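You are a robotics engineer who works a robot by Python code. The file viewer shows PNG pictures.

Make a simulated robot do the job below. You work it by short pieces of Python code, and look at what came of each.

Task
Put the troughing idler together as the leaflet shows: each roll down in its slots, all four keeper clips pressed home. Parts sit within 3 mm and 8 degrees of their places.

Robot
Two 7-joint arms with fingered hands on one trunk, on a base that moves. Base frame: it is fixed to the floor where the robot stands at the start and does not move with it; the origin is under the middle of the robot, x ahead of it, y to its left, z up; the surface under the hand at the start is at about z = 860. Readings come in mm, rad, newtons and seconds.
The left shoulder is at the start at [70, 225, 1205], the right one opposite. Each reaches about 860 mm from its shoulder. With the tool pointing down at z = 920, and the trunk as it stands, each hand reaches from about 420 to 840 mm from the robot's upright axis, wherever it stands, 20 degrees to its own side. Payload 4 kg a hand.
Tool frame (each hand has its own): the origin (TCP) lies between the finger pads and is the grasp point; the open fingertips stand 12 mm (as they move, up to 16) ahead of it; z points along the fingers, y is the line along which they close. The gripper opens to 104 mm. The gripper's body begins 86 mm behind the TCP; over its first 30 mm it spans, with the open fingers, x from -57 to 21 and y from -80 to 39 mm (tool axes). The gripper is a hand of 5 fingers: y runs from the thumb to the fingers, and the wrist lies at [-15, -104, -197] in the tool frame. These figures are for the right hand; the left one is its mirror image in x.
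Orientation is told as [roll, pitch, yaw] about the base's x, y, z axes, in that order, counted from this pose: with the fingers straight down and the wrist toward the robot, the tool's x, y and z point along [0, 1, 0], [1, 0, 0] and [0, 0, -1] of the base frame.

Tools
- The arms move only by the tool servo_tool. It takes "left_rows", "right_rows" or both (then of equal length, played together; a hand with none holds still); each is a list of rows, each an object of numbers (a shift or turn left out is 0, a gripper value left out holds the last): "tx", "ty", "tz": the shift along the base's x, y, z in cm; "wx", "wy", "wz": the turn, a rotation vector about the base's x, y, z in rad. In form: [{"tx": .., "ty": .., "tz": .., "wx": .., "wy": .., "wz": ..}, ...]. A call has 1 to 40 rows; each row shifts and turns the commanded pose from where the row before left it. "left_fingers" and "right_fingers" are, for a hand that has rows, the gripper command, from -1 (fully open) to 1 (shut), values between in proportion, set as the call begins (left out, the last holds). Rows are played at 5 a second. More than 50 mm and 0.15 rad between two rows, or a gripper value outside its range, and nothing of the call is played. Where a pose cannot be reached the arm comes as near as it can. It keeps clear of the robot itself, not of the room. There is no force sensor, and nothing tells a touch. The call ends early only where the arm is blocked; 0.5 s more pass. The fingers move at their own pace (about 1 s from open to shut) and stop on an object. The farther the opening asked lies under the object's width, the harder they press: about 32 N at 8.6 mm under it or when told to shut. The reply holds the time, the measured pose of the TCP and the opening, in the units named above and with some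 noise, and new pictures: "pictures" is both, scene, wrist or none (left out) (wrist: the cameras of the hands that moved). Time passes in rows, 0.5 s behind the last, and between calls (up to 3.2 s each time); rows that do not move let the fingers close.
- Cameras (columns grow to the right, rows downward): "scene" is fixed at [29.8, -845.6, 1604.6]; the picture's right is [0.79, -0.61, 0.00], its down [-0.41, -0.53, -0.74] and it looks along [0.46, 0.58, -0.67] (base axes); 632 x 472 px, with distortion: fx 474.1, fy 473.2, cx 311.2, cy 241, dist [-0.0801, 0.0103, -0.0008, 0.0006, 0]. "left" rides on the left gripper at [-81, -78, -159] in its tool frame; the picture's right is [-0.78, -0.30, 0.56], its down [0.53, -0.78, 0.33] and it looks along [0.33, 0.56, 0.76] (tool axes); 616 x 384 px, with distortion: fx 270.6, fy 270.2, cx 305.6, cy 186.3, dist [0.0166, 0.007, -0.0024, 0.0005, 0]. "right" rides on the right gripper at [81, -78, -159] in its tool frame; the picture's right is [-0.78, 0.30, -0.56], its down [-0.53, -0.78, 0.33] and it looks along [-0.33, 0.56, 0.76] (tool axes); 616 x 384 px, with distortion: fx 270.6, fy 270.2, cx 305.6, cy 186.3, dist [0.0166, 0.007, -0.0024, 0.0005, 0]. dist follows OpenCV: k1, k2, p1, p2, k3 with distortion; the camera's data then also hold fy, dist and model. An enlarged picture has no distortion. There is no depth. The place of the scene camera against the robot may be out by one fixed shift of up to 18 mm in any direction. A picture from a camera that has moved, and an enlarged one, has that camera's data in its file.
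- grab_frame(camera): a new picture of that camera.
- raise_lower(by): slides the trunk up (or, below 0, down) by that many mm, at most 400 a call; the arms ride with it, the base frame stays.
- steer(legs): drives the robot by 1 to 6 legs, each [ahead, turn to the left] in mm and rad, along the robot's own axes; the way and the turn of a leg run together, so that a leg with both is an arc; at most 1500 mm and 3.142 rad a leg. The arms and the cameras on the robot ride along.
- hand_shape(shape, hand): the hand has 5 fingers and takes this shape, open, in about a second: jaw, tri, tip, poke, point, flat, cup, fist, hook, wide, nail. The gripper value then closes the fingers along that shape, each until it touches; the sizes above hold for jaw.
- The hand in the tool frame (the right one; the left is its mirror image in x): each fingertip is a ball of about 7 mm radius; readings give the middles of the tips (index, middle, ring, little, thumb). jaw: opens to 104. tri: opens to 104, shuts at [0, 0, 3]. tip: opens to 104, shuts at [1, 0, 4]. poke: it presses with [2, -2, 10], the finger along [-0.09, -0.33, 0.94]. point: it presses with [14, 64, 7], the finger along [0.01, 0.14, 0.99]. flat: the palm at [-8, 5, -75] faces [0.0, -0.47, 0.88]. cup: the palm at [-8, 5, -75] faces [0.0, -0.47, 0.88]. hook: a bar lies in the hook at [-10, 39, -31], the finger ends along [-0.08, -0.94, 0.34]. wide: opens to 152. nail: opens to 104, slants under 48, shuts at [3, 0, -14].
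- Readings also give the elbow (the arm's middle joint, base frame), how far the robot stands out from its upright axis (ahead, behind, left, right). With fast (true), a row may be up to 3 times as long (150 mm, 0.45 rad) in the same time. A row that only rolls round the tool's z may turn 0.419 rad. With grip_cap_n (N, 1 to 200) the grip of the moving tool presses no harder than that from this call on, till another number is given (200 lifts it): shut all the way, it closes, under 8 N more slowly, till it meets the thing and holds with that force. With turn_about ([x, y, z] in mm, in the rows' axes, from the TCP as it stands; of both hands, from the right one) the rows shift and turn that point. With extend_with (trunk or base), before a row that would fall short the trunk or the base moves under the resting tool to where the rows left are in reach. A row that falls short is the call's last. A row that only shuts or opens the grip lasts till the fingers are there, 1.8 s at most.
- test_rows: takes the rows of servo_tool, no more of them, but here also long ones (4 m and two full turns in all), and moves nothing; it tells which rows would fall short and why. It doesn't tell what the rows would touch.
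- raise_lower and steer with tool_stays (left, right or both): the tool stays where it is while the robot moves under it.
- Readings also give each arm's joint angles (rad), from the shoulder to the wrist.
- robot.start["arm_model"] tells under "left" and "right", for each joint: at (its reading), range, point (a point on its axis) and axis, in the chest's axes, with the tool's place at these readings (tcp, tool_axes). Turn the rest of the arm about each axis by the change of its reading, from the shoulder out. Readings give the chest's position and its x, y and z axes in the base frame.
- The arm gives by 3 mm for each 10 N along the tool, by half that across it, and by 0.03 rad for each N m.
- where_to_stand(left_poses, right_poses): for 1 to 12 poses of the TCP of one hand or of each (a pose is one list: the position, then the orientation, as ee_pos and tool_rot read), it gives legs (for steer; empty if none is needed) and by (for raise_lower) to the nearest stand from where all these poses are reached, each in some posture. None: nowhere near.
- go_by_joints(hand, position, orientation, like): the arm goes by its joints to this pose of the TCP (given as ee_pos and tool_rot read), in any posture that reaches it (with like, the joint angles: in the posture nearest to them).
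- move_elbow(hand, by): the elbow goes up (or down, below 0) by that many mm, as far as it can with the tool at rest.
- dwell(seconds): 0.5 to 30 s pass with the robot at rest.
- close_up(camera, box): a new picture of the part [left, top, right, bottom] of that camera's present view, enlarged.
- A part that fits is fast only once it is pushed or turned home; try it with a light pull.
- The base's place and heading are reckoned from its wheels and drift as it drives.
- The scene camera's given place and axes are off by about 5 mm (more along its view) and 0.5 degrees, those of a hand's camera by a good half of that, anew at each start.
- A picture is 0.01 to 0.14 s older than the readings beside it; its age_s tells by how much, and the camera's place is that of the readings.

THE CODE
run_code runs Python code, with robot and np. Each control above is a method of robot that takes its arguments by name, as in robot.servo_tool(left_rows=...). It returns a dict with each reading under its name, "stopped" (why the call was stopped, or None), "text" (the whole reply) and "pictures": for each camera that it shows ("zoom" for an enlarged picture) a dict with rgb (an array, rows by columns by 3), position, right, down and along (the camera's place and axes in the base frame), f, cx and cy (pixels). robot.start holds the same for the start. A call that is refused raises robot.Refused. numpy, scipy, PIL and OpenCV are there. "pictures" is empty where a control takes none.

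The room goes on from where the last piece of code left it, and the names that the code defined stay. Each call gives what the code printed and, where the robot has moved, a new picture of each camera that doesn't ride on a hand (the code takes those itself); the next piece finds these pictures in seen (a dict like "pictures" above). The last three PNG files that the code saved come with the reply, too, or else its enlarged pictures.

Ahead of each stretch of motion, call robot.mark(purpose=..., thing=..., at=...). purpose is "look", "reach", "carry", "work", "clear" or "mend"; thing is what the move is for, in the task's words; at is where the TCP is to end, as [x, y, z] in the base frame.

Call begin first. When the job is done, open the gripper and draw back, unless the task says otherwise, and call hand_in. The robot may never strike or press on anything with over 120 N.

Request:
begin()

```text
The code runs in /workdir/runs/start0.
time: 0.0
left_ee_pos: [507.9, -93.3, 1236.7]
left_tool_rot: [0.0, 0.0, -0.001]
left_opening: 103.7
left_shape: jaw
left_fingertips: [[-5.2, 57.3, 2.7], [10.6, 58.5, 4.1], [28.0, 59.8, 0.4], [43.1, 57.1, -18.5], [0.0, -58.6, 2.5]]
left_joint angles: [1.745, -0.066, -1.028, 1.445, 0.972, -2.011, 1.239]
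left_elbow: [392.1, 184.7, 1271.2]
right_ee_pos: [345.6, -504.9, 1106.7]
right_tool_rot: [-0.001, 0.0, -0.001]
right_opening: 103.5
right_shape: jaw
right_fingertips: [[6.6, 58.2, 3.4], [-10.9, 59.5, 4.1], [-28.8, 58.4, -0.1], [-43.1, 56.3, -19.7], [0.0, -59.3, 2.6]]
right_joint angles: [-0.25, 1.068, 1.08, 2.098, 1.361, -1.826, 0.077]
right_elbow: [42.8, -524.1, 1064.0]
trunk travel left (down, up): [-700.0, 240.0]
robot x, y, heading: [-1.7, -0.2, -0.003]
stands out: [586.0, 270.0, 308.0, 590.0]
chest position: [0.2, 0.3, 1204.8]
chest axes: [[1.0, 0.0, -0.0002], [0.0, 1.0, 0.0002], [0.0002, -0.0002, 1.0]]
at 0 s; pictures: scene
```

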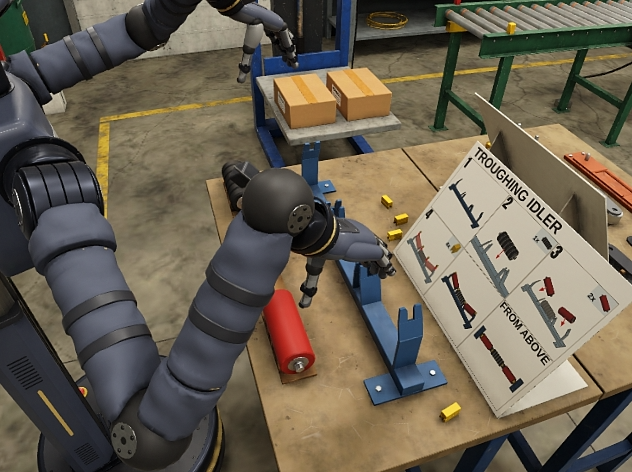

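```python
from PIL import Image
import cv2, json
print(robot.start.keys())
print(json.dumps(robot.start['arm_model']))
def sv(p,name):
    Image.fromarray(p['rgb']).save(name)
r=robot.close_up(camera='scene',box=[390,130,632,420]); z=r['pictures']['zoom']; sv(z,'leaf.png'); print(z['rgb'].shape, {k:v for k,v in z.items() if k!='rgb'})
rl=robot.grab_frame(camera='left'); print(rl['pictures'].keys()); L0=rl['pictures']['left']; sv(L0,'l0.png')
rr=robot.grab_frame(camera='right'); R0=rr['pictures']['right']; sv(R0,'r0.png')
print({k:v for k,v in R0.items() if k!='rgb'})
```

```text
dict_keys(['stopped', 'text', 'time', 'left_ee_pos', 'left_tool_rot', 'left_opening', 'left_shape', 'left_fingertips', 'left_joint angles', 'left_elbow', 'right_ee_pos', 'right_tool_rot', 'right_opening', 'right_shape', 'right_fingertips', 'right_joint angles', 'right_elbow', 'trunk travel left (down, up)', 'robot x, y, heading', 'stands out', 'chest position', 'chest axes', 'pictures', 'arm_model'])
{"left": {"at": [1.74498, -0.06562, -1.028, 1.44566, 0.97162, -2.0101, 1.23971], "range": [[-1.15192, 2.96706], [-0.40143, 2.56563], [-2.56563, 2.56563], [0.03491, 2.51327], [-2.86234, 2.86234], [-2.00713, 2.00713], [-3.00197, 3.00197]], "point": [[69.8, 155.3, 0.0], [69.8, 225.3, 0.0], [167.1, 218.8, 17.2], [391.2, 186.6, 67.1], [409.0, 102.5, 120.6], [404.6, -77.9, 229.5], [437.7, -77.9, 185.6]], "axis": [[0.0, -1.0, 0.0002], [-0.1734, 0.0002, 0.9849], [-0.9827, 0.0655, -0.173], [0.1151, -0.5156, -0.8491], [0.021, 0.8558, -0.5168], [-0.7552, -0.3252, -0.5692], [-0.6019, 0.0001, 0.7985]], "slides": [false, false, false, false, false, false, false], "tcp": [509.1, -92.9, 32.3], "tool_axes": [[-0.0001, 1.0, -0.0002], [1.0, 0.0001, 0.0002], [0.0002, -0.0002, -1.0]]}, "right": {"at": [-0.24923, 1.06814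, 1.08071, 2.09858, 1.36083, -1.82596, 0.07662], "range": [[-1.15192, 2.96706], [-0.40143, 2.56563], [-2.56563, 2.56563], [0.03491, 2.51327], [-2.86234, 2.86234], [-2.00713, 2.00713], [-3.00197, 3.00197]], "point": [[69.8, -154.7, 0.1], [69.8, -224.7, 0.1], [58.1, -311.5, -46.1], [43.5, -522.4, -141.2], [109.4, -534.5, -65.3], [239.8, -518.8, 99.6], [272.9, -518.8, 55.7]], "axis": [[0.0, -1.0, 0.0002], [-0.9691, 0.0001, 0.2466], [-0.1188, -0.8764, -0.4667], [-0.7534, -0.2266, 0.6173], [0.6186, 0.0742, 0.7822], [0.0612, -0.9971, 0.0463], [0.6019, -0.0001, -0.7986]], "slides": [false, false, false, false, false, false, false], "tcp": [344.2, -503.9, -97.7], "tool_axes": [[-0.0001, 1.0, -0.0002], [1.0, 0.0001, 0.0001], [0.0001, -0.0002, -1.0]]}}
(472, 632, 3) {'position': array([  29.8, -845.6, 1604.6]), 'right': array([ 0.7886, -0.6149,  0.    ]), 'down': array([-0.4128, -0.5294, -0.7412]), 'along': array([ 0.4558,  0.5845, -0.6713]), 'f': 735.7, 'cx': 100.0, 'cy': 179.4, 'age_s': 0.037}
dict_keys(['left'])
{'position': array([ 266.9, -422.8, 1266.9]), 'right': array([ 0.2964, -0.7761,  0.5565]), 'down': array([-0.7771, -0.5347, -0.332 ]), 'along': array([ 0.5552, -0.3341, -0.7617]), 'f': 270.6, 'cx': 305.6, 'cy': 186.3, 'fy': 270.2, 'dist': array([ 0.0166,  0.007 , -0.0024,  0.0005,  0.    ]), 'model': 'radial', 'age_s': 0.038}
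at 0 s; pictures: leaf.png, l0.png, r0.png
```

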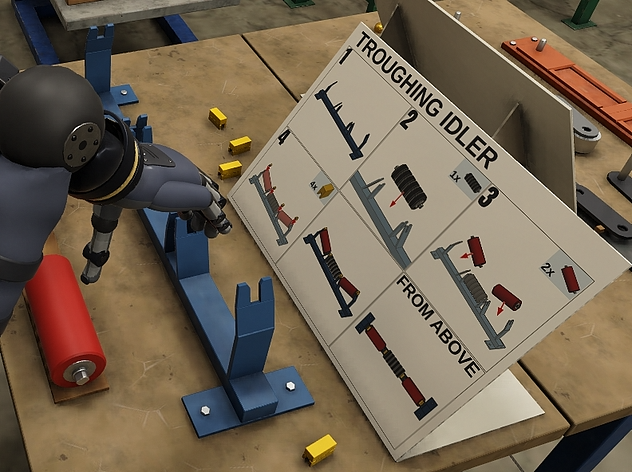

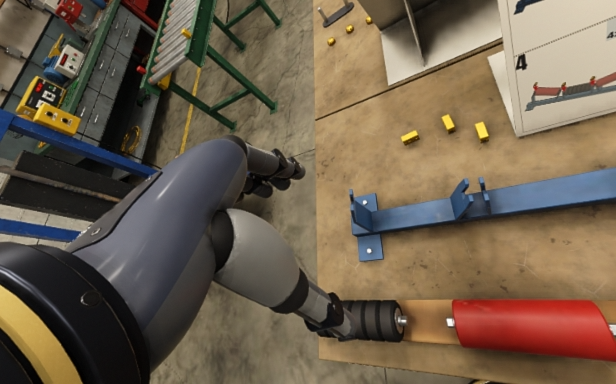

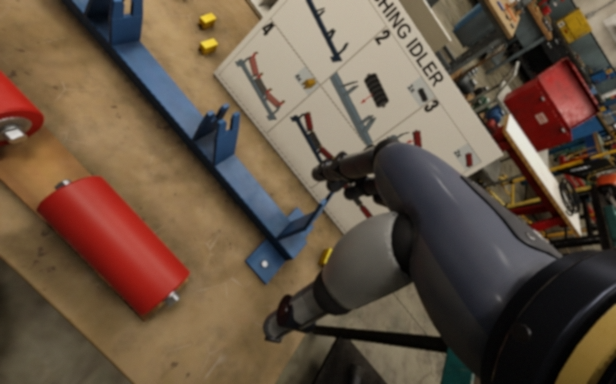

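```python
def zoom(cam,box,name):
    r=robot.close_up(camera=cam,box=box); z=r['pictures']['zoom']; sv(z,name); return z
z1=zoom('scene',[395,195,495,295],'z1.png')
z2=zoom('scene',[455,215,615,335],'z2.png')
z3=zoom('scene',[425,260,545,410],'z3.png')
```

```text
at 0 s; pictures: z1.png, z2.png, z3.png
```

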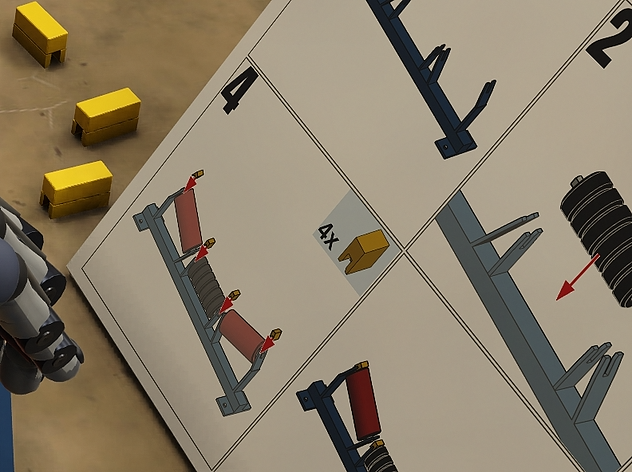

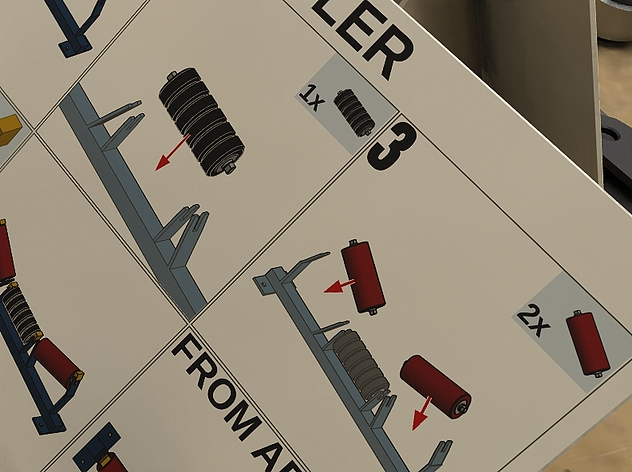

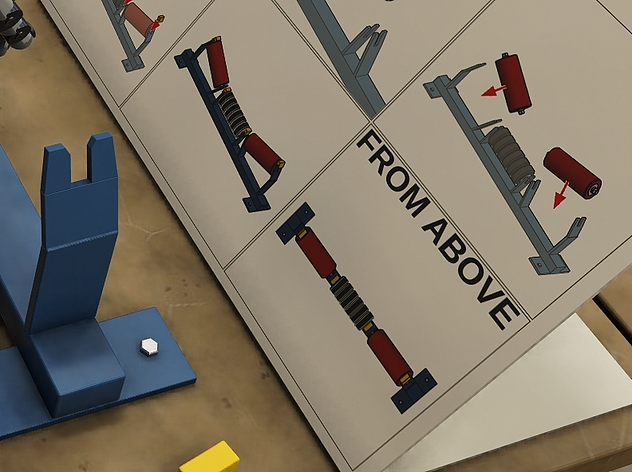

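```python
z1=zoom('scene',[405,222,460,290],'z1.png')
z2=zoom('scene',[435,265,485,335],'z2.png')
z3=zoom('scene',[468,320,530,395],'z3.png')
```

```text
at 0 s; pictures: z1.png, z2.png, z3.png
```

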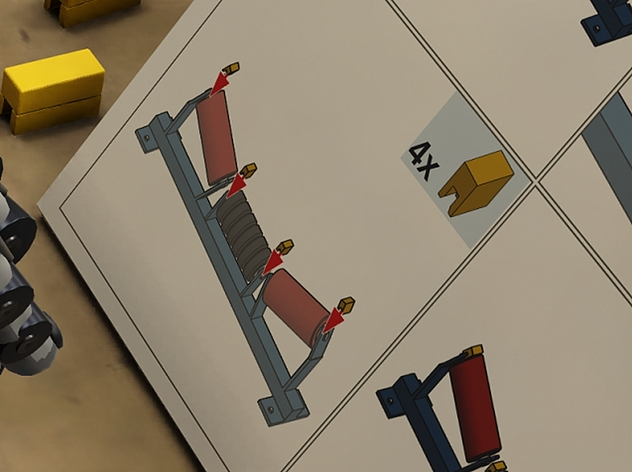

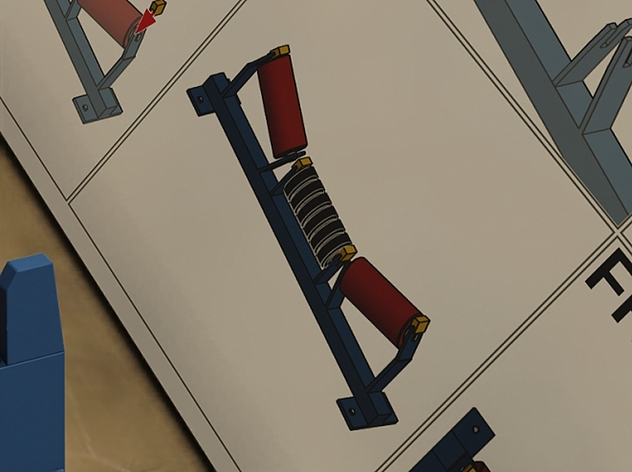

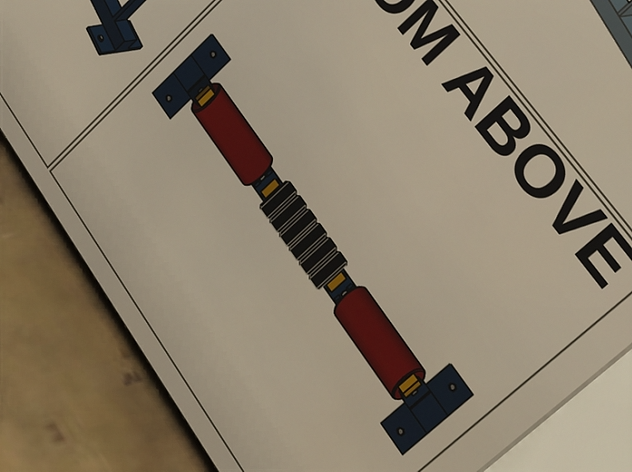

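```python
S0=robot.start['pictures']['scene']
print({k:v for k,v in S0.items() if k!='rgb'})
print({k:v for k,v in L0.items() if k!='rgb'})
zl1=zoom('left',[330,160,510,272],'z1.png')
zl2=zoom('left',[320,270,500,382],'z2.png')
zl3=zoom('left',[390,90,500,160],'z3.png')
print(zl1['rgb'].shape)
```

```text
{'position': array([  29.8, -845.6, 1604.6]), 'right': array([ 0.7886, -0.6149,  0.    ]), 'down': array([-0.4128, -0.5294, -0.7412]), 'along': array([ 0.4558,  0.5845, -0.6713]), 'f': 474.1, 'cx': 311.2, 'cy': 241.0, 'fy': 473.2, 'dist': array([-0.0801,  0.0103, -0.0008,  0.0006,  0.    ]), 'model': 'radial', 'age_s': 0.037}
{'position': array([ 430.7, -174.6, 1395.4]), 'right': array([-0.2971, -0.7755, -0.5571]), 'down': array([-0.7772,  0.5353, -0.3307]), 'along': array([ 0.5546,  0.3349, -0.7617]), 'f': 270.6, 'cx': 305.6, 'cy': 186.3, 'fy': 270.2, 'dist': array([ 0.0166,  0.007 , -0.0024,  0.0005,  0.    ]), 'model': 'radial', 'age_s': 0.052}
(385, 616, 3)
at 0 s; pictures: z1.png, z2.png, z3.png
```

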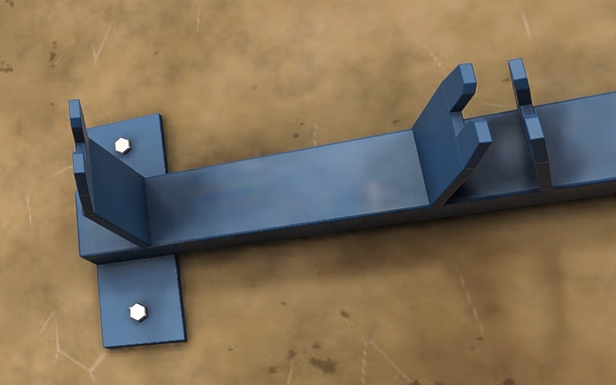

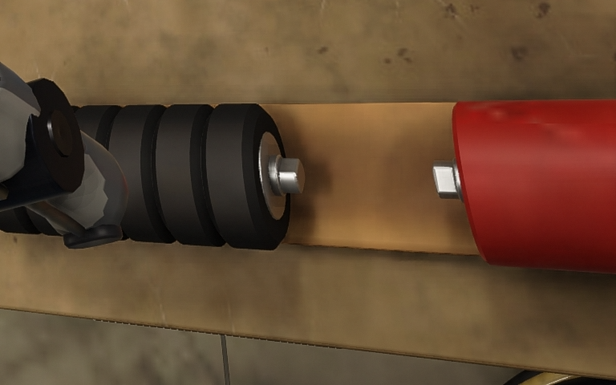

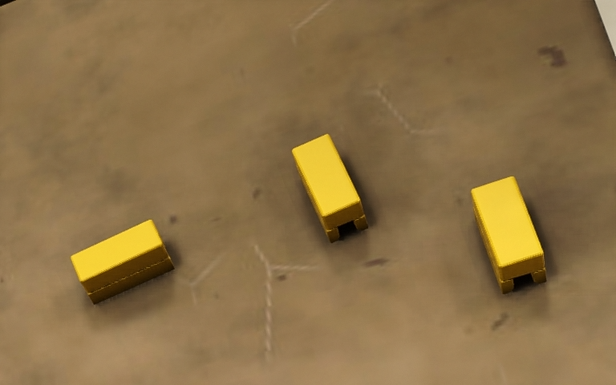

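```python
za=zoom('left',[385,300,465,350],'z1.png')
zb=zoom('scene',[270,335,330,380],'z2.png')
zc=zoom('right',[0,100,144,190],'z3.png')
```

```text
at 0 s; pictures: z1.png, z2.png, z3.png
```

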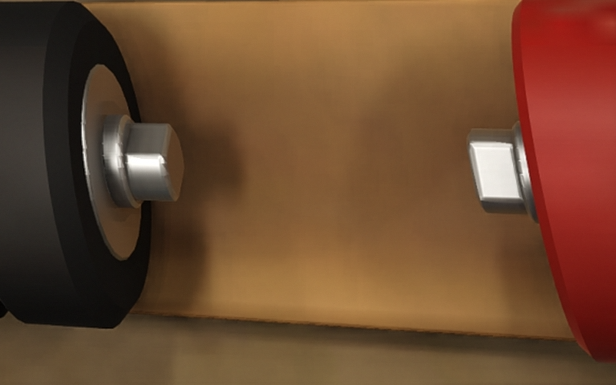

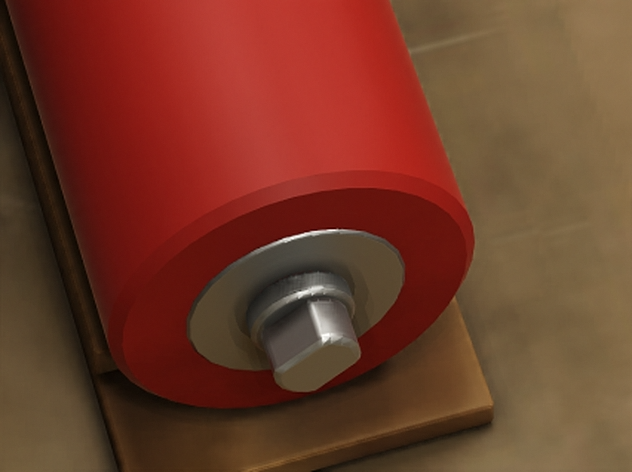

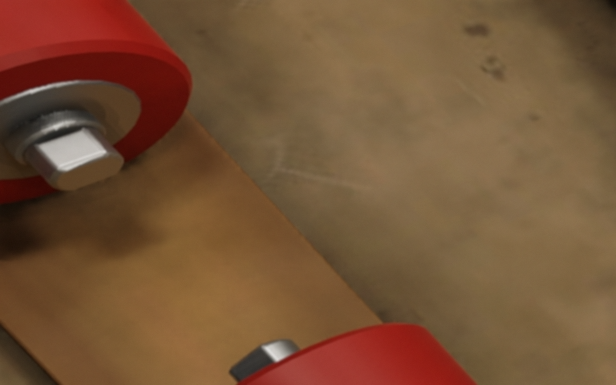

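```python
zd=zoom('left',[536,300,616,350],'z1.png')
ze=zoom('right',[100,240,228,320],'z2.png')
zf=zoom('right',[160,90,360,290],'z3.png')
```

```text
at 0 s; pictures: z1.png, z2.png, z3.png
```

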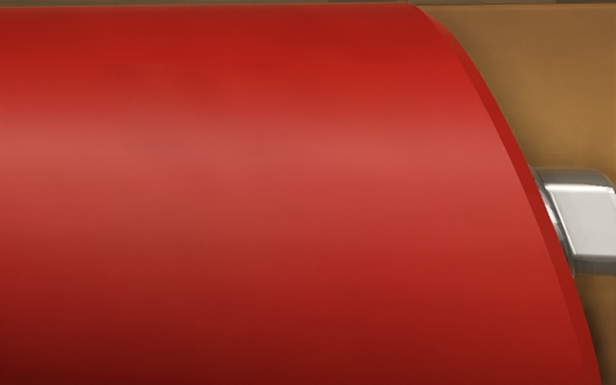

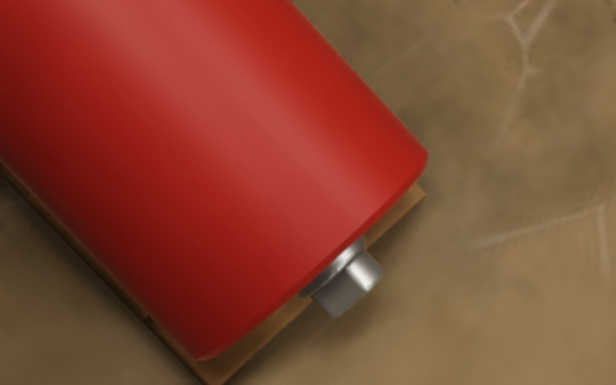

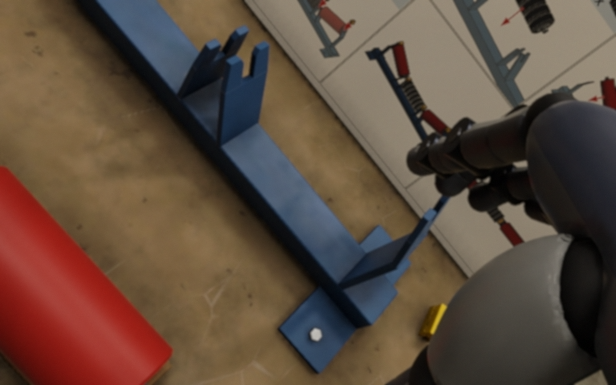

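```python
from scipy.spatial.transform import Rotation as Rot
from scipy.optimize import least_squares
np.set_printoptions(precision=2,suppress=True,linewidth=160)
def KD(p):
    K=np.array([[p['f'],0,p['cx']],[0,p.get('fy',p['f']),p['cy']],[0,0,1.]])
    D=np.array(p.get('dist',np.zeros(5)),float) if p.get('dist',None) is not None else np.zeros(5)
    return K,D
def Rc(p):
    M=np.array([p['right'],p['down'],p['along']],float)
    U,_,Vt=np.linalg.svd(M); return U@Vt
def ray(p,u,v):
    K,D=KD(p)
    x=cv2.undistortPointsIter(np.array([[[u,v]]],float),K,D,None,None,(3,50,1e-9))[0,0]
    d=Rc(p).T@np.array([x[0],x[1],1.]); return np.array(p['position'],float),d/np.linalg.norm(d)
def proj(p,X):
    K,D=KD(p); X=np.atleast_2d(np.array(X,float))
    Xc=(X-np.array(p['position']))@Rc(p).T
    x=Xc[:,0]/Xc[:,2]; y=Xc[:,1]/Xc[:,2]; r2=x*x+y*y
    k=1+D[0]*r2+D[1]*r2**2+D[4]*r2**3
    xd=x*k+2*D[2]*x*y+D[3]*(r2+2*x*x); yd=y*k+D[2]*(r2+2*y*y)+2*D[3]*x*y
    return np.stack([K[0,0]*xd+K[0,2],K[1,1]*yd+K[1,2]],1)
def onz(p,u,v,z):
    o,d=ray(p,u,v); return o+d*(z-o[2])/d[2]
def onplane(p,u,v,P,n):
    o,d=ray(p,u,v); return o+d*((np.array(P)-o)@n)/(d@n)
def tri(obs):
    A=np.zeros((3,3));b=np.zeros(3);rs=[ray(*o) for o in obs]
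    for o,d in rs:
        M=np.eye(3)-np.outer(d,d);A+=M;b+=M@o
    X=np.linalg.solve(A,b)
    return X,np.array([np.linalg.norm(np.cross(X-o,d)) for o,d in rs])
zs1=zoom('scene',[355,295,455,410],'z1.png')
zs2=zoom('scene',[285,135,385,235],'z2.png')
zs3=zoom('scene',[370,185,425,245],'z3.png')
print(zs1['f'],zs2['f'])
```

```text
1893.0 2223.1
at 0 s; pictures: z1.png, z2.png, z3.png
```

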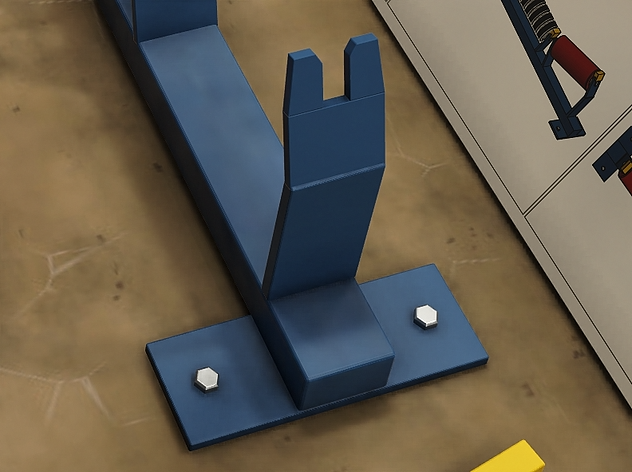

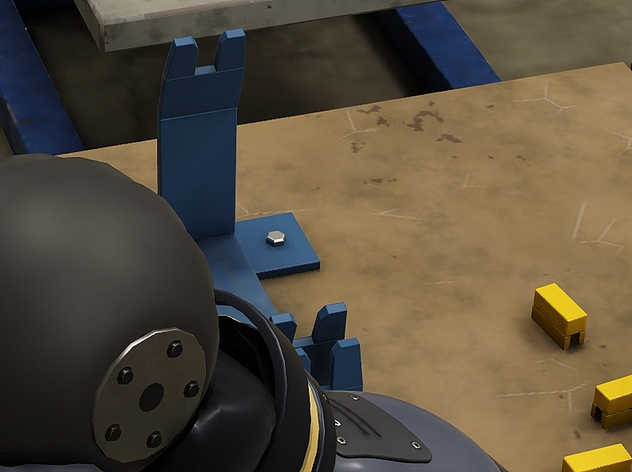

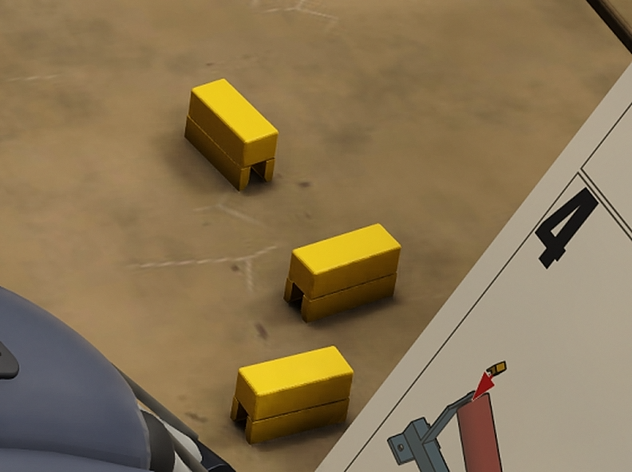

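```python
print('left far bolt',tri([(zl1,122.5,145.5),(zs2,276,237)]))
print('right near bolt',tri([(zf,315.5,334.5),(zs1,207,378)]))
print('left far foot corner',tri([(zl1,160,114),(zs2,320,263)]))
print('right near foot corner in',tri([(zf,279,327),(zs1,147,344)]))
print('right near foot corner out',tri([(zf,319,373),(zs1,190,446)]))
print('left outer far prong',tri([(zl1,74,103),(zs2,233,32)]))
print('left outer near prong',tri([(zl1,78,158),(zs2,184,40)]))
print('left inner wing far prong',tri([(zl1,466,67),(zs2,335,306)]))
print('left inner far prong',tri([(zl1,516,62),(zs2,348,341)]))
print('clip a',tri([(zl3,115,250),(zs3,233,110)]))
print('clip b',tri([(zl3,327,175),(zs3,346,249)]))
print('clip c',tri([(zl3,508,221),(zs3,296,371)]))
for n,(u,v) in dict(b1=(122.5,145.5),b2=(138,312),c1=(160,114),c2=(186,340),c3=(104,347)).items(): print(n,onz(zl1,u,v,868))
for n,(u,v) in dict(b1=(207,378),b2=(426,315),c1=(147,344),c2=(190,446),c3=(487,358),c4=(435,264)).items(): print(n,onz(zs1,u,v,868))
```

```text
left far bolt (array([688.77, -62.11, 875.85]), array([2.92, 2.92]))
right near bolt (array([ 386.77, -577.64,  870.97]), array([0.66, 0.66]))
left far foot corner (array([696.72, -90.86, 870.62]), array([3.2, 3.2]))
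right near foot corner in (array([ 379.61, -548.22,  867.1 ]), array([0.82, 0.82]))
right near foot corner out (array([ 361.99, -594.45,  866.28]), array([1.21, 1.21]))
left outer far prong (array([ 639.44,  -85.55, 1035.28]), array([1.3, 1.3]))
left outer near prong (array([ 615.32,  -76.33, 1035.14]), array([1.69, 1.69]))
left inner wing far prong (array([ 587.67, -227.73,  974.25]), array([1.47, 1.47]))
left inner far prong (array([ 581.75, -244.53,  966.81]), array([1.39, 1.39]))
clip a (array([ 764.62, -209.37,  881.67]), array([3.49, 3.49]))
clip b (array([ 742.85, -280.24,  880.34]), array([3.83, 3.83]))
clip c (array([ 690.38, -310.71,  879.99]), array([3.6, 3.6]))
b1 [689.68 -59.39 868.  ]
b2 [593.09 -22.46 868.  ]
c1 [694.77 -89.34 868.  ]
c2 [566.62 -40.79 868.  ]
c3 [584.35   5.36 868.  ]
b1 [ 387.51 -576.5   868.  ]
b2 [ 485.47 -613.78  868.  ]
c1 [ 378.31 -548.49  868.  ]
c2 [ 359.93 -594.88  868.  ]
c3 [ 490.09 -644.3   868.  ]
c4 [ 508.8  -598.67  868.  ]
at 0 s; pictures: none, as the robot has not moved
```

```python
def up(p,box,name,scale=None,grid=True,pts=None,lines=None,gain=1.0):
    # crop + upscale of a stored picture, with pixel ticks and optional 3D overlays
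    l,t,r,b=box
    if scale is None: scale=min(1000/(r-l),800/(b-t))
    M=np.array([[scale,0,-l*scale],[0,scale,-t*scale]])
    im=cv2.warpAffine(p['rgb'],M,(int((r-l)*scale),int((b-t)*scale)),flags=cv2.INTER_CUBIC)
    if gain!=1: im=np.clip(255*(im/255.)**(1/gain),0,255).astype(np.uint8)
    im=np.ascontiguousarray(im)
    if grid:
        st=10 if (r-l)<=200 else (20 if (r-l)<=400 else 50)
        for u in range(int(np.ceil(l/st))*st,int(r),st):
            x=int((u-l)*scale); cv2.line(im,(x,0),(x,8),(0,255,0),1); cv2.putText(im,str(u),(x+2,18),0,0.35,(0,255,0),1)
            for v in range(int(np.ceil(t/st))*st,int(b),st):
                cv2.circle(im,(x,int((v-t)*scale)),1,(0,255,0),-1)
        for v in range(int(np.ceil(t/st))*st,int(b),st):
            y=int((v-t)*scale); cv2.line(im,(0,y),(8,y),(0,255,0),1); cv2.putText(im,str(v),(10,y+4),0,0.35,(0,255,0),1)
    if lines is not None:
        for L in lines:
            q=(proj(p,L)-[l,t])*scale
            cv2.polylines(im,[np.round(q*16).astype(np.int32)],False,(0,255,255),1,cv2.LINE_AA,4)
    if pts is not None:
        for q in (proj(p,pts)-[l,t])*scale: cv2.circle(im,tuple(np.round(q).astype(int)),3,(255,0,255),1)
    Image.fromarray(im).save(name)
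up(za,[60,80,220,240],'z1.png',gain=1.4)
up(zb,[230,255,390,405],'z2.png',gain=1.4)
up(zc,[0,90,150,210],'z3.png',gain=1.4)
```

```text
at 0 s; pictures: z1.png, z2.png, z3.png
```

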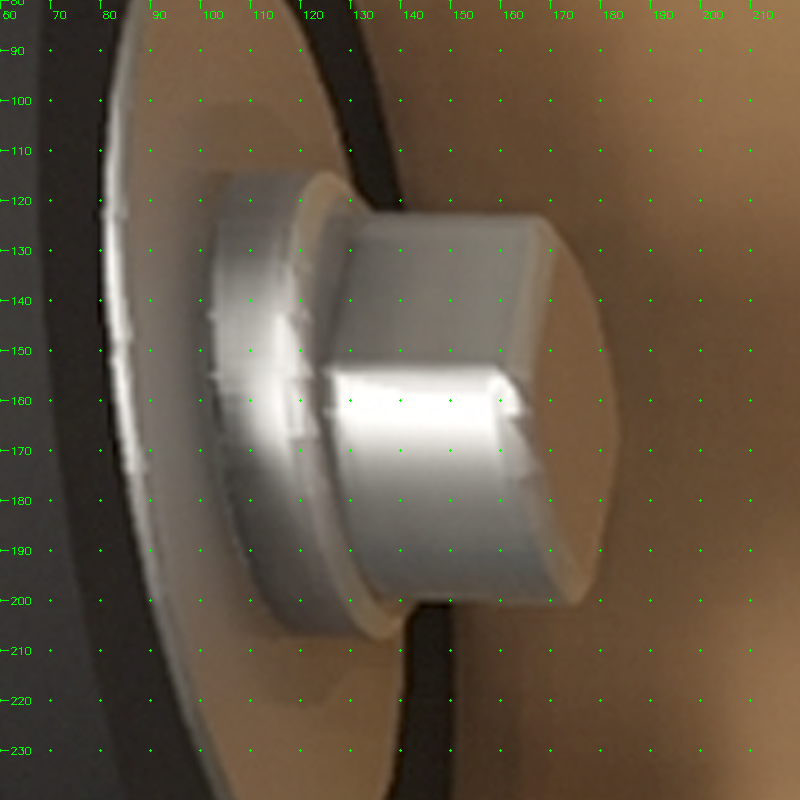

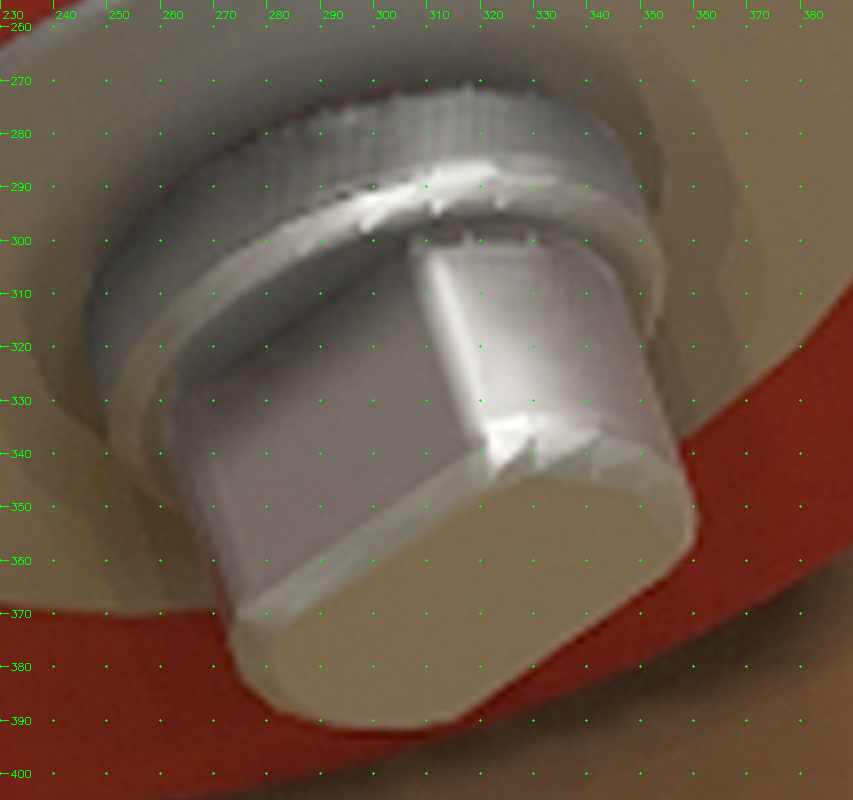

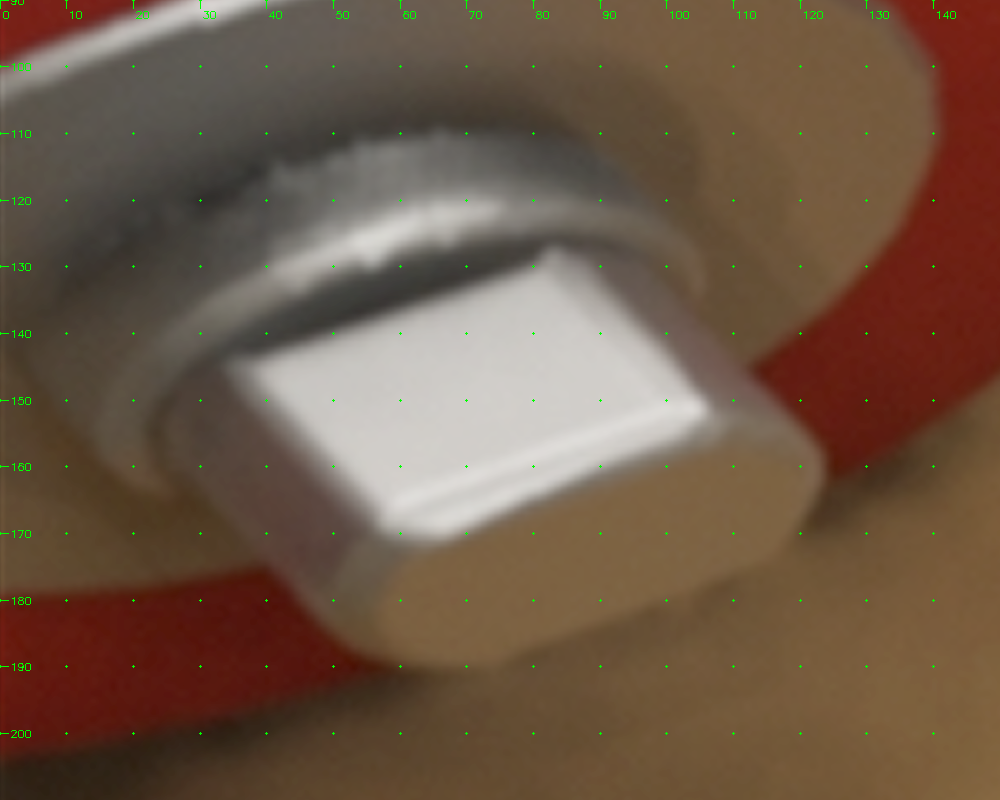

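```python
zRR=zoom('right',[20,160,212,330],'z1.png')
zRM=zoom('left',[436,270,616,382],'z2.png')
zRS=zoom('scene',[245,280,345,390],'z3.png')
```

```text
at 0 s; pictures: z1.png, z2.png, z3.png
```

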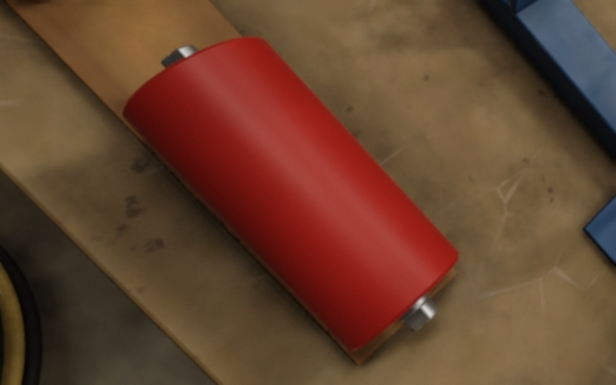

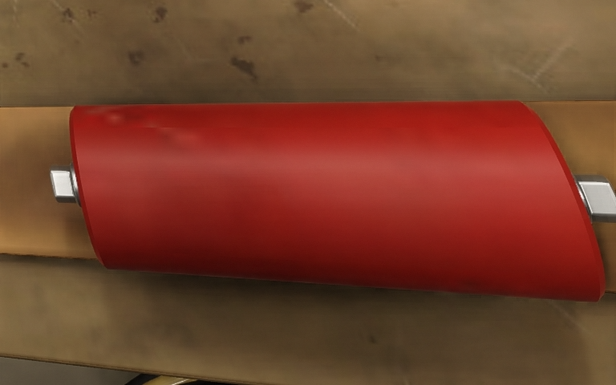

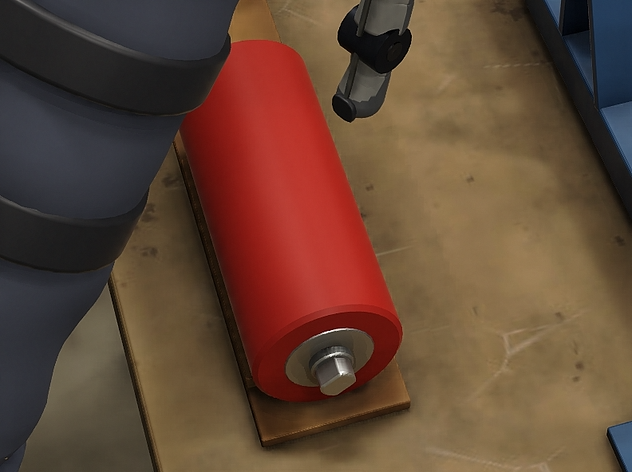

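```python
from scipy.spatial import ConvexHull
from skimage import measure as _m
```

```text
Traceback (most recent call last):
  File "code11", line 3, in <module>
    from skimage import measure as _m
ModuleNotFoundError: No module named 'skimage'
at 0 s; pictures: none, as the robot has not moved
```

```python
from scipy.spatial import ConvexHull
def redmask(p):
    a=cv2.GaussianBlur(p['rgb'].astype(np.float32),(0,0),0.8)
    s=a.sum(2)+15
    return (a[...,0]-1.0*a[...,1])/s>0.36
def contour(mask,seed):
    n,lab=cv2.connectedComponents(mask.astype(np.uint8))
    m=(lab==lab[seed[1],seed[0]]).astype(np.uint8)
    m4=cv2.resize(m*255,None,fx=1,fy=1)
    c=max(cv2.findContours(m4,cv2.RETR_EXTERNAL,cv2.CHAIN_APPROX_NONE)[0],key=len)[:,0,:].astype(float)
    h,w=mask.shape
    return c[(c[:,0]>2)&(c[:,1]>2)&(c[:,0]<w-3)&(c[:,1]<h-3)]
def frame_of(a):
    a=np.array(a,float);a/=np.linalg.norm(a)
    e1=np.cross(a,[0,0,1.]);e1/=np.linalg.norm(e1)  # for a=+y: e1=+x (away from robot)
    e2=np.cross(e1,a)
    return a,e1,e2
def circ(c,a,r,n=72):
    a,e1,e2=frame_of(a);t=np.linspace(0,2*np.pi,n+1)
    return np.array(c)+r*(np.outer(np.cos(t),e1)+np.outer(np.sin(t),e2))
def rollpts(c,a,R,L,ch=2.):
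    a=np.array(a,float);c=np.array(c,float)
    return np.vstack([circ(c+a*s*(L/2-ch),a,R) for s in(-1,1)]+[circ(c+a*s*L/2,a,R-ch) for s in(-1,1)])
def hulld(P2,Q):
    h=ConvexHull(P2);return (Q@h.equations[:,:2].T+h.equations[:,2]).max(1)
def axv(yaw,tilt=0): # long direction: +y turned by yaw, +y end raised by tilt
    return np.array([-np.sin(yaw)*np.cos(tilt),np.cos(yaw)*np.cos(tilt),np.sin(tilt)])
cRR=contour(redmask(zRR),(300,200)); cRM=contour(redmask(zRM),(300,200)); cRS=contour(redmask(zRS),(300,200))
cRS=cRS[~((cRS[:,0]<235)&(cRS[:,1]<140))]
zRMr=zoom('right',[0,60,96,160],'z3.png'); 
cRMr=contour(redmask(zRMr),(100,150)) if redmask(zRMr)[150,100] else None
def res(x):
    c=x[:3];a=axv(x[3]);P=rollpts(c,a,x[4],x[5])
    return np.r_[hulld(proj(zRR,P),cRR[::3])+.5,hulld(proj(zRS,P),cRS[::3])+.5]
s=least_squares(res,[320,-470,905,-.36,38,160],loss='soft_l1',f_scale=1.);print(s.x,np.degrees(s.x[3]),np.median(abs(s.fun)));xRR=s.x
def res(x):
    c=[x[0],x[1],xRR[2]];a=axv(x[2]);P=rollpts(c,a,x[3],x[4])
    return np.r_[hulld(proj(zRM,P),cRM[::3])+.5]
s=least_squares(res,[400,-220,-.36,38,160],loss='soft_l1',f_scale=1.);print(s.x,np.degrees(s.x[2]),np.median(abs(s.fun)));xRM=s.x
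def rolllines(c,a,R,L,ch=2):
    c=np.array(c,float);return [circ(c+a*s*(L/2-ch),a,R) for s in(-1,1)]+[circ(c+a*s*L/2,a,R-ch) for s in(-1,1)]
up(zRS,[150,20,450,440],'z1.png',lines=rolllines(xRR[:3],axv(xRR[3]),xRR[4],xRR[5]))
up(zRMr,[0,0,616,384],'z2.png',lines=rolllines([xRM[0],xRM[1],xRR[2]],axv(xRM[2]),xRM[3],xRM[4]))
```

```text
[ 322.52 -399.21  900.91    9.06   29.93  148.13] 519.097815957415 4.353293199874614
[ 399.63 -188.61   -0.36   30.74  177.57] -20.840612888459432 0.4206730666340377
at 0 s; pictures: z3.png, z1.png, z2.png
```

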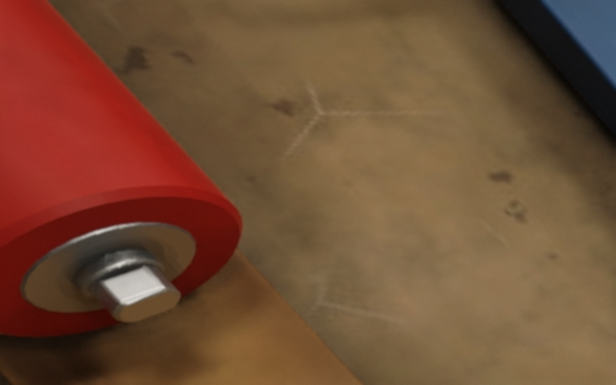

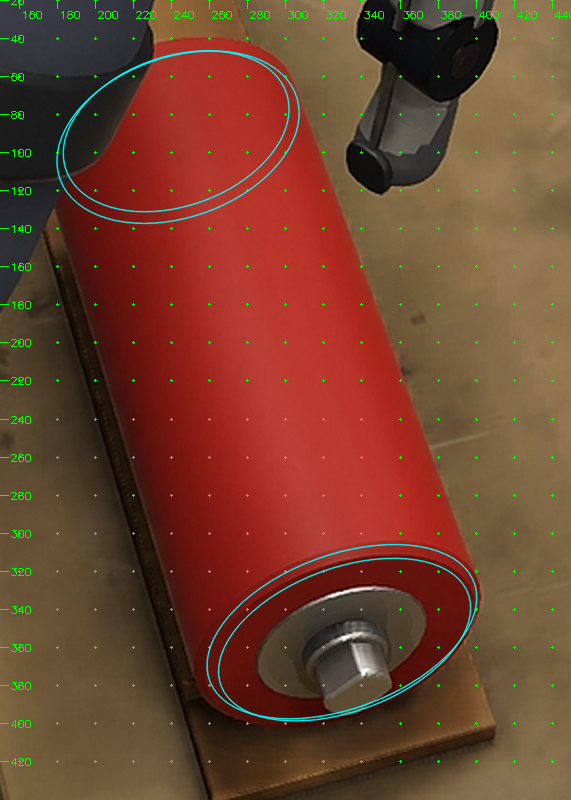

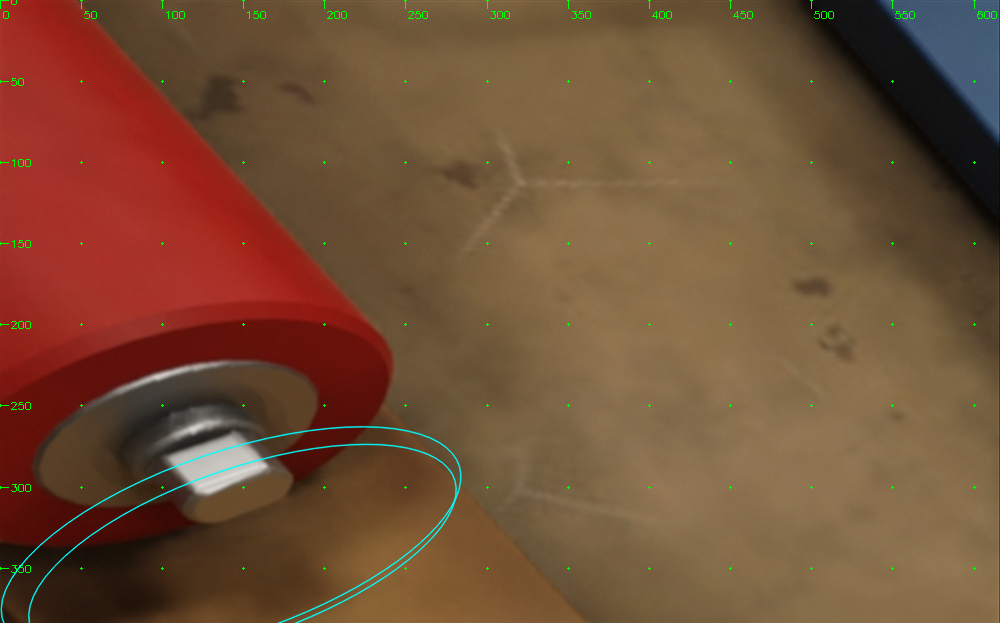

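```python
ims=[]
for p,c in((zRR,cRR),(zRM,cRM)):
    im=p['rgb'].copy()
    for u,v in c.astype(int): im[v,u]=(0,255,255)
    ims.append(im[:384])
Image.fromarray(np.vstack(ims)).save('z1.png')
pL2=zoom('left',[440,170,504,222],'z2.png')
pR2=zoom('right',[80,0,176,60],'z3.png')
```

```text
at 0 s; pictures: z1.png, z2.png, z3.png
```

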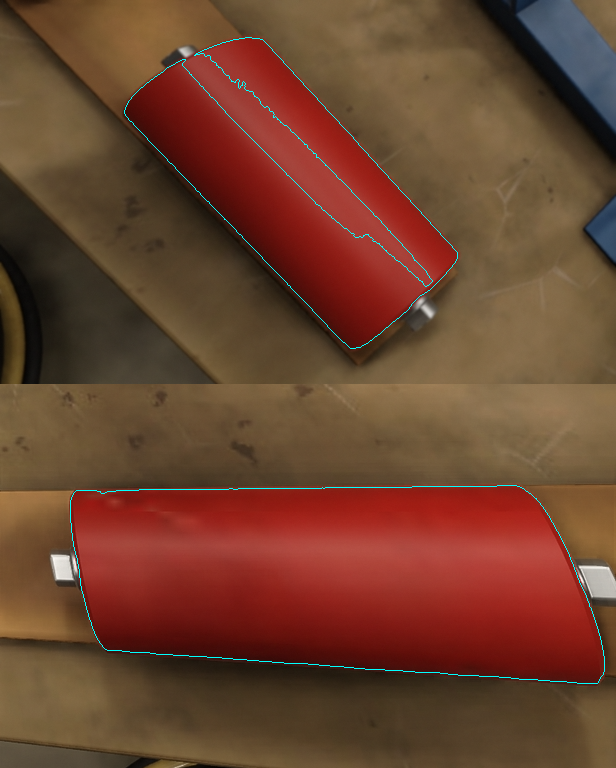

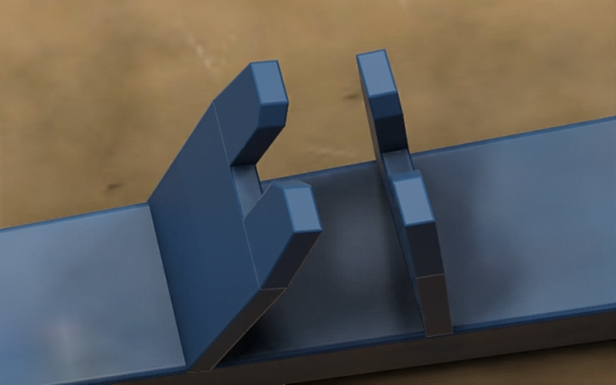

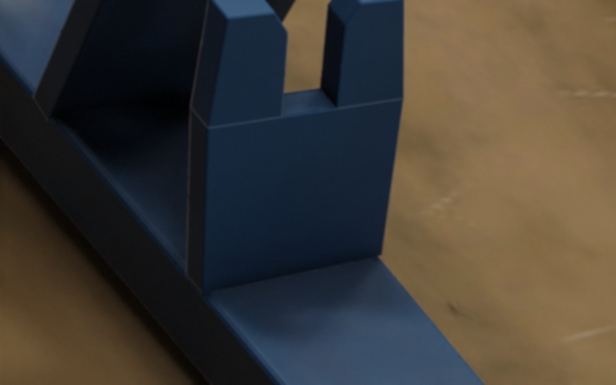

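```python
def hullcontour(mask,seed,tol=1.5):
    n,lab=cv2.connectedComponents(mask.astype(np.uint8))
    m=(lab==lab[seed[1],seed[0]]).astype(np.uint8)
    c=max(cv2.findContours(m,cv2.RETR_EXTERNAL,cv2.CHAIN_APPROX_NONE)[0],key=len)[:,0,:].astype(float)
    d=hulld(c,c); h,w=mask.shape
    return c[(d>-tol)&(c[:,0]>2)&(c[:,1]>2)&(c[:,0]<w-3)&(c[:,1]<h-3)]
cRR=hullcontour(redmask(zRR),(350,200)); cRM=hullcontour(redmask(zRM),(300,250)); cRS=hullcontour(redmask(zRS),(250,250)); cRS=cRS[~((cRS[:,0]<235)&(cRS[:,1]<140))]
cRMr=hullcontour(redmask(zRMr),(140,150)); cRMr=cRMr[(cRMr[:,0]>150)&(cRMr[:,1]<260)]
def res(x):
    c=x[:3];a=axv(x[3]);P=rollpts(c,a,x[4],x[5])
    return np.r_[hulld(proj(zRR,P),cRR[::3])+.5,hulld(proj(zRS,P),cRS[::3])+.5]
s=least_squares(res,[322,-400,901,-.36,30,150],loss='soft_l1',f_scale=1.,x_scale=[1,1,1,.01,1,1]);print(s.x,np.degrees(s.x[3]),np.median(abs(s.fun)));xRR=s.x
def res(x):
    c=x[:3];a=axv(x[3]);P=rollpts(c,a,x[4],x[5])
    return np.r_[hulld(proj(zRM,P),cRM[::3])+.5,hulld(proj(zRMr,P),cRMr[::3])+.5]
s=least_squares(res,[400,-188,901,-.36,30,150],loss='soft_l1',f_scale=1.,x_scale=[1,1,1,.01,1,1]);print(s.x,np.degrees(s.x[3]),np.median(abs(s.fun)));xRM=s.x
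print({k:v for k,v in zRM.items() if k!='rgb'})
print({k:v for k,v in zRMr.items() if k!='rgb'})
print(proj(L0,onz(zRM,525,101,901)),proj(L0,onz(zRM,72,106,901)))
up(zRM,[0,0,616,384],'z1.png',lines=rolllines(xRM[:3],axv(xRM[3]),xRM[4],xRM[5]))
up(zRMr,[0,0,616,384],'z2.png',lines=rolllines(xRM[:3],axv(xRM[3]),xRM[4],xRM[5]))
up(L0,[400,260,616,384],'z3.png',lines=rolllines(xRM[:3],axv(xRM[3]),xRM[4],xRM[5]))
```

```text
[554.58 -41.8  341.82  -0.36  55.8  270.01] -20.88273429769376 0.298465220518338
[ 404.53 -175.01  893.79   -0.36   31.4   150.43] -20.6838684693357 0.5096286314765166
{'position': array([ 430.7, -174.6, 1395.4]), 'right': array([-0.3 , -0.78, -0.56]), 'down': array([-0.78,  0.54, -0.33]), 'along': array([ 0.55,  0.33, -0.76]), 'f': 930.2, 'cx': -429.0, 'cy': -281.8, 'age_s': 0.052}
{'position': array([ 266.9, -422.8, 1266.9]), 'right': array([ 0.3 , -0.78,  0.56]), 'down': array([-0.78, -0.53, -0.33]), 'along': array([ 0.56, -0.33, -0.76]), 'f': 1054.1, 'cx': 1238.1, 'cy': 481.6, 'age_s': 0.038}
[[591.55 300.01]] [[452.53 299.52]]
at 0 s; pictures: z1.png, z2.png, z3.png
```

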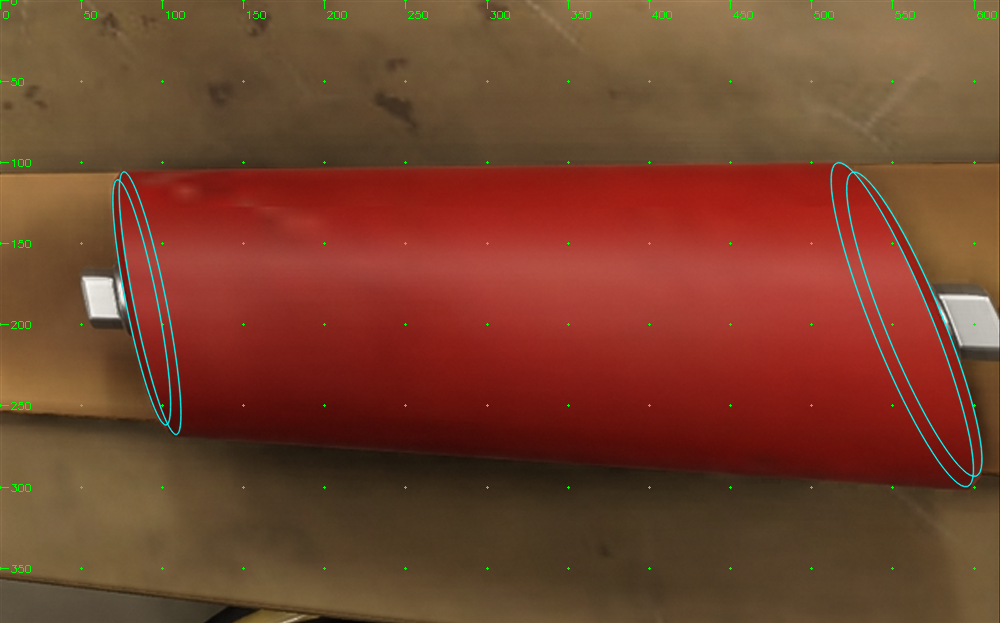

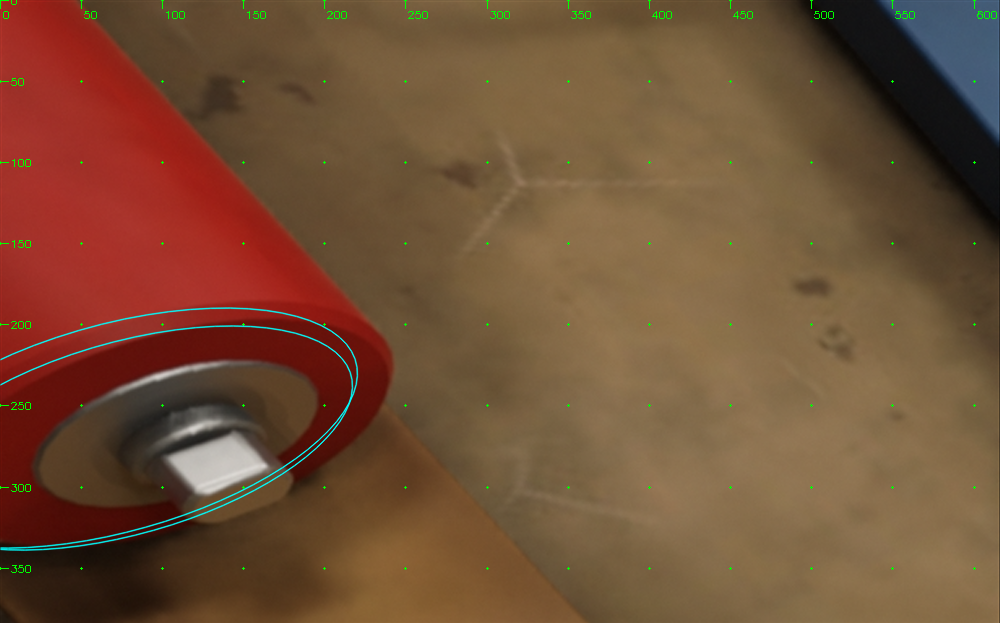

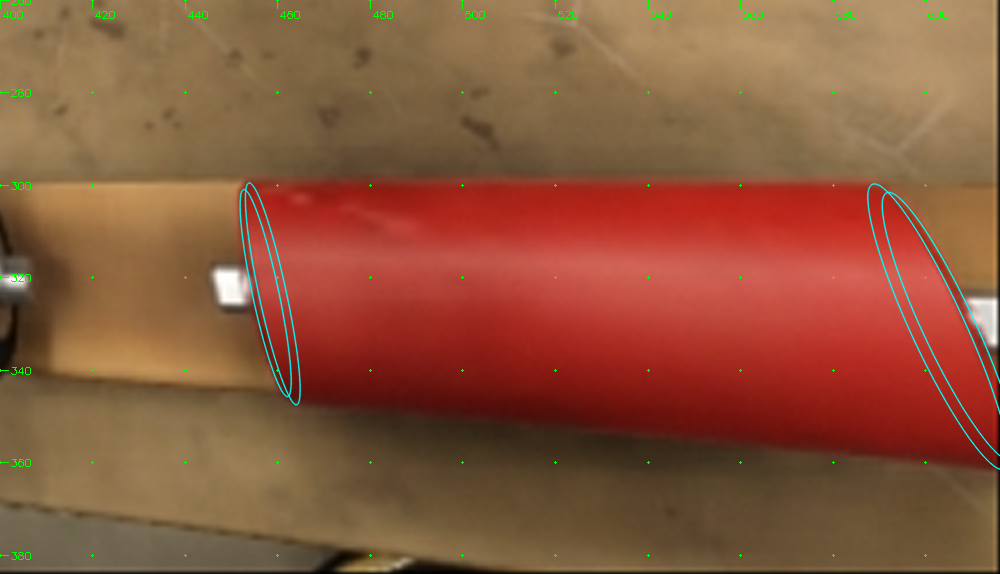

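```python
pL1=zoom('left',[335,180,405,230],'t.png')
pR3=zoom('right',[185,95,265,170],'t.png')
pS4=zoom('scene',[385,298,445,345],'t.png')
up(pL1,[90,20,330,340],'z1.png',gain=1.3)
up(pL2,[130,30,470,380],'z2.png',gain=1.3)
up(pR3,[150,10,480,384],'z3.png',gain=1.5)
```

```text
at 0 s; pictures: z1.png, z2.png, z3.png
```

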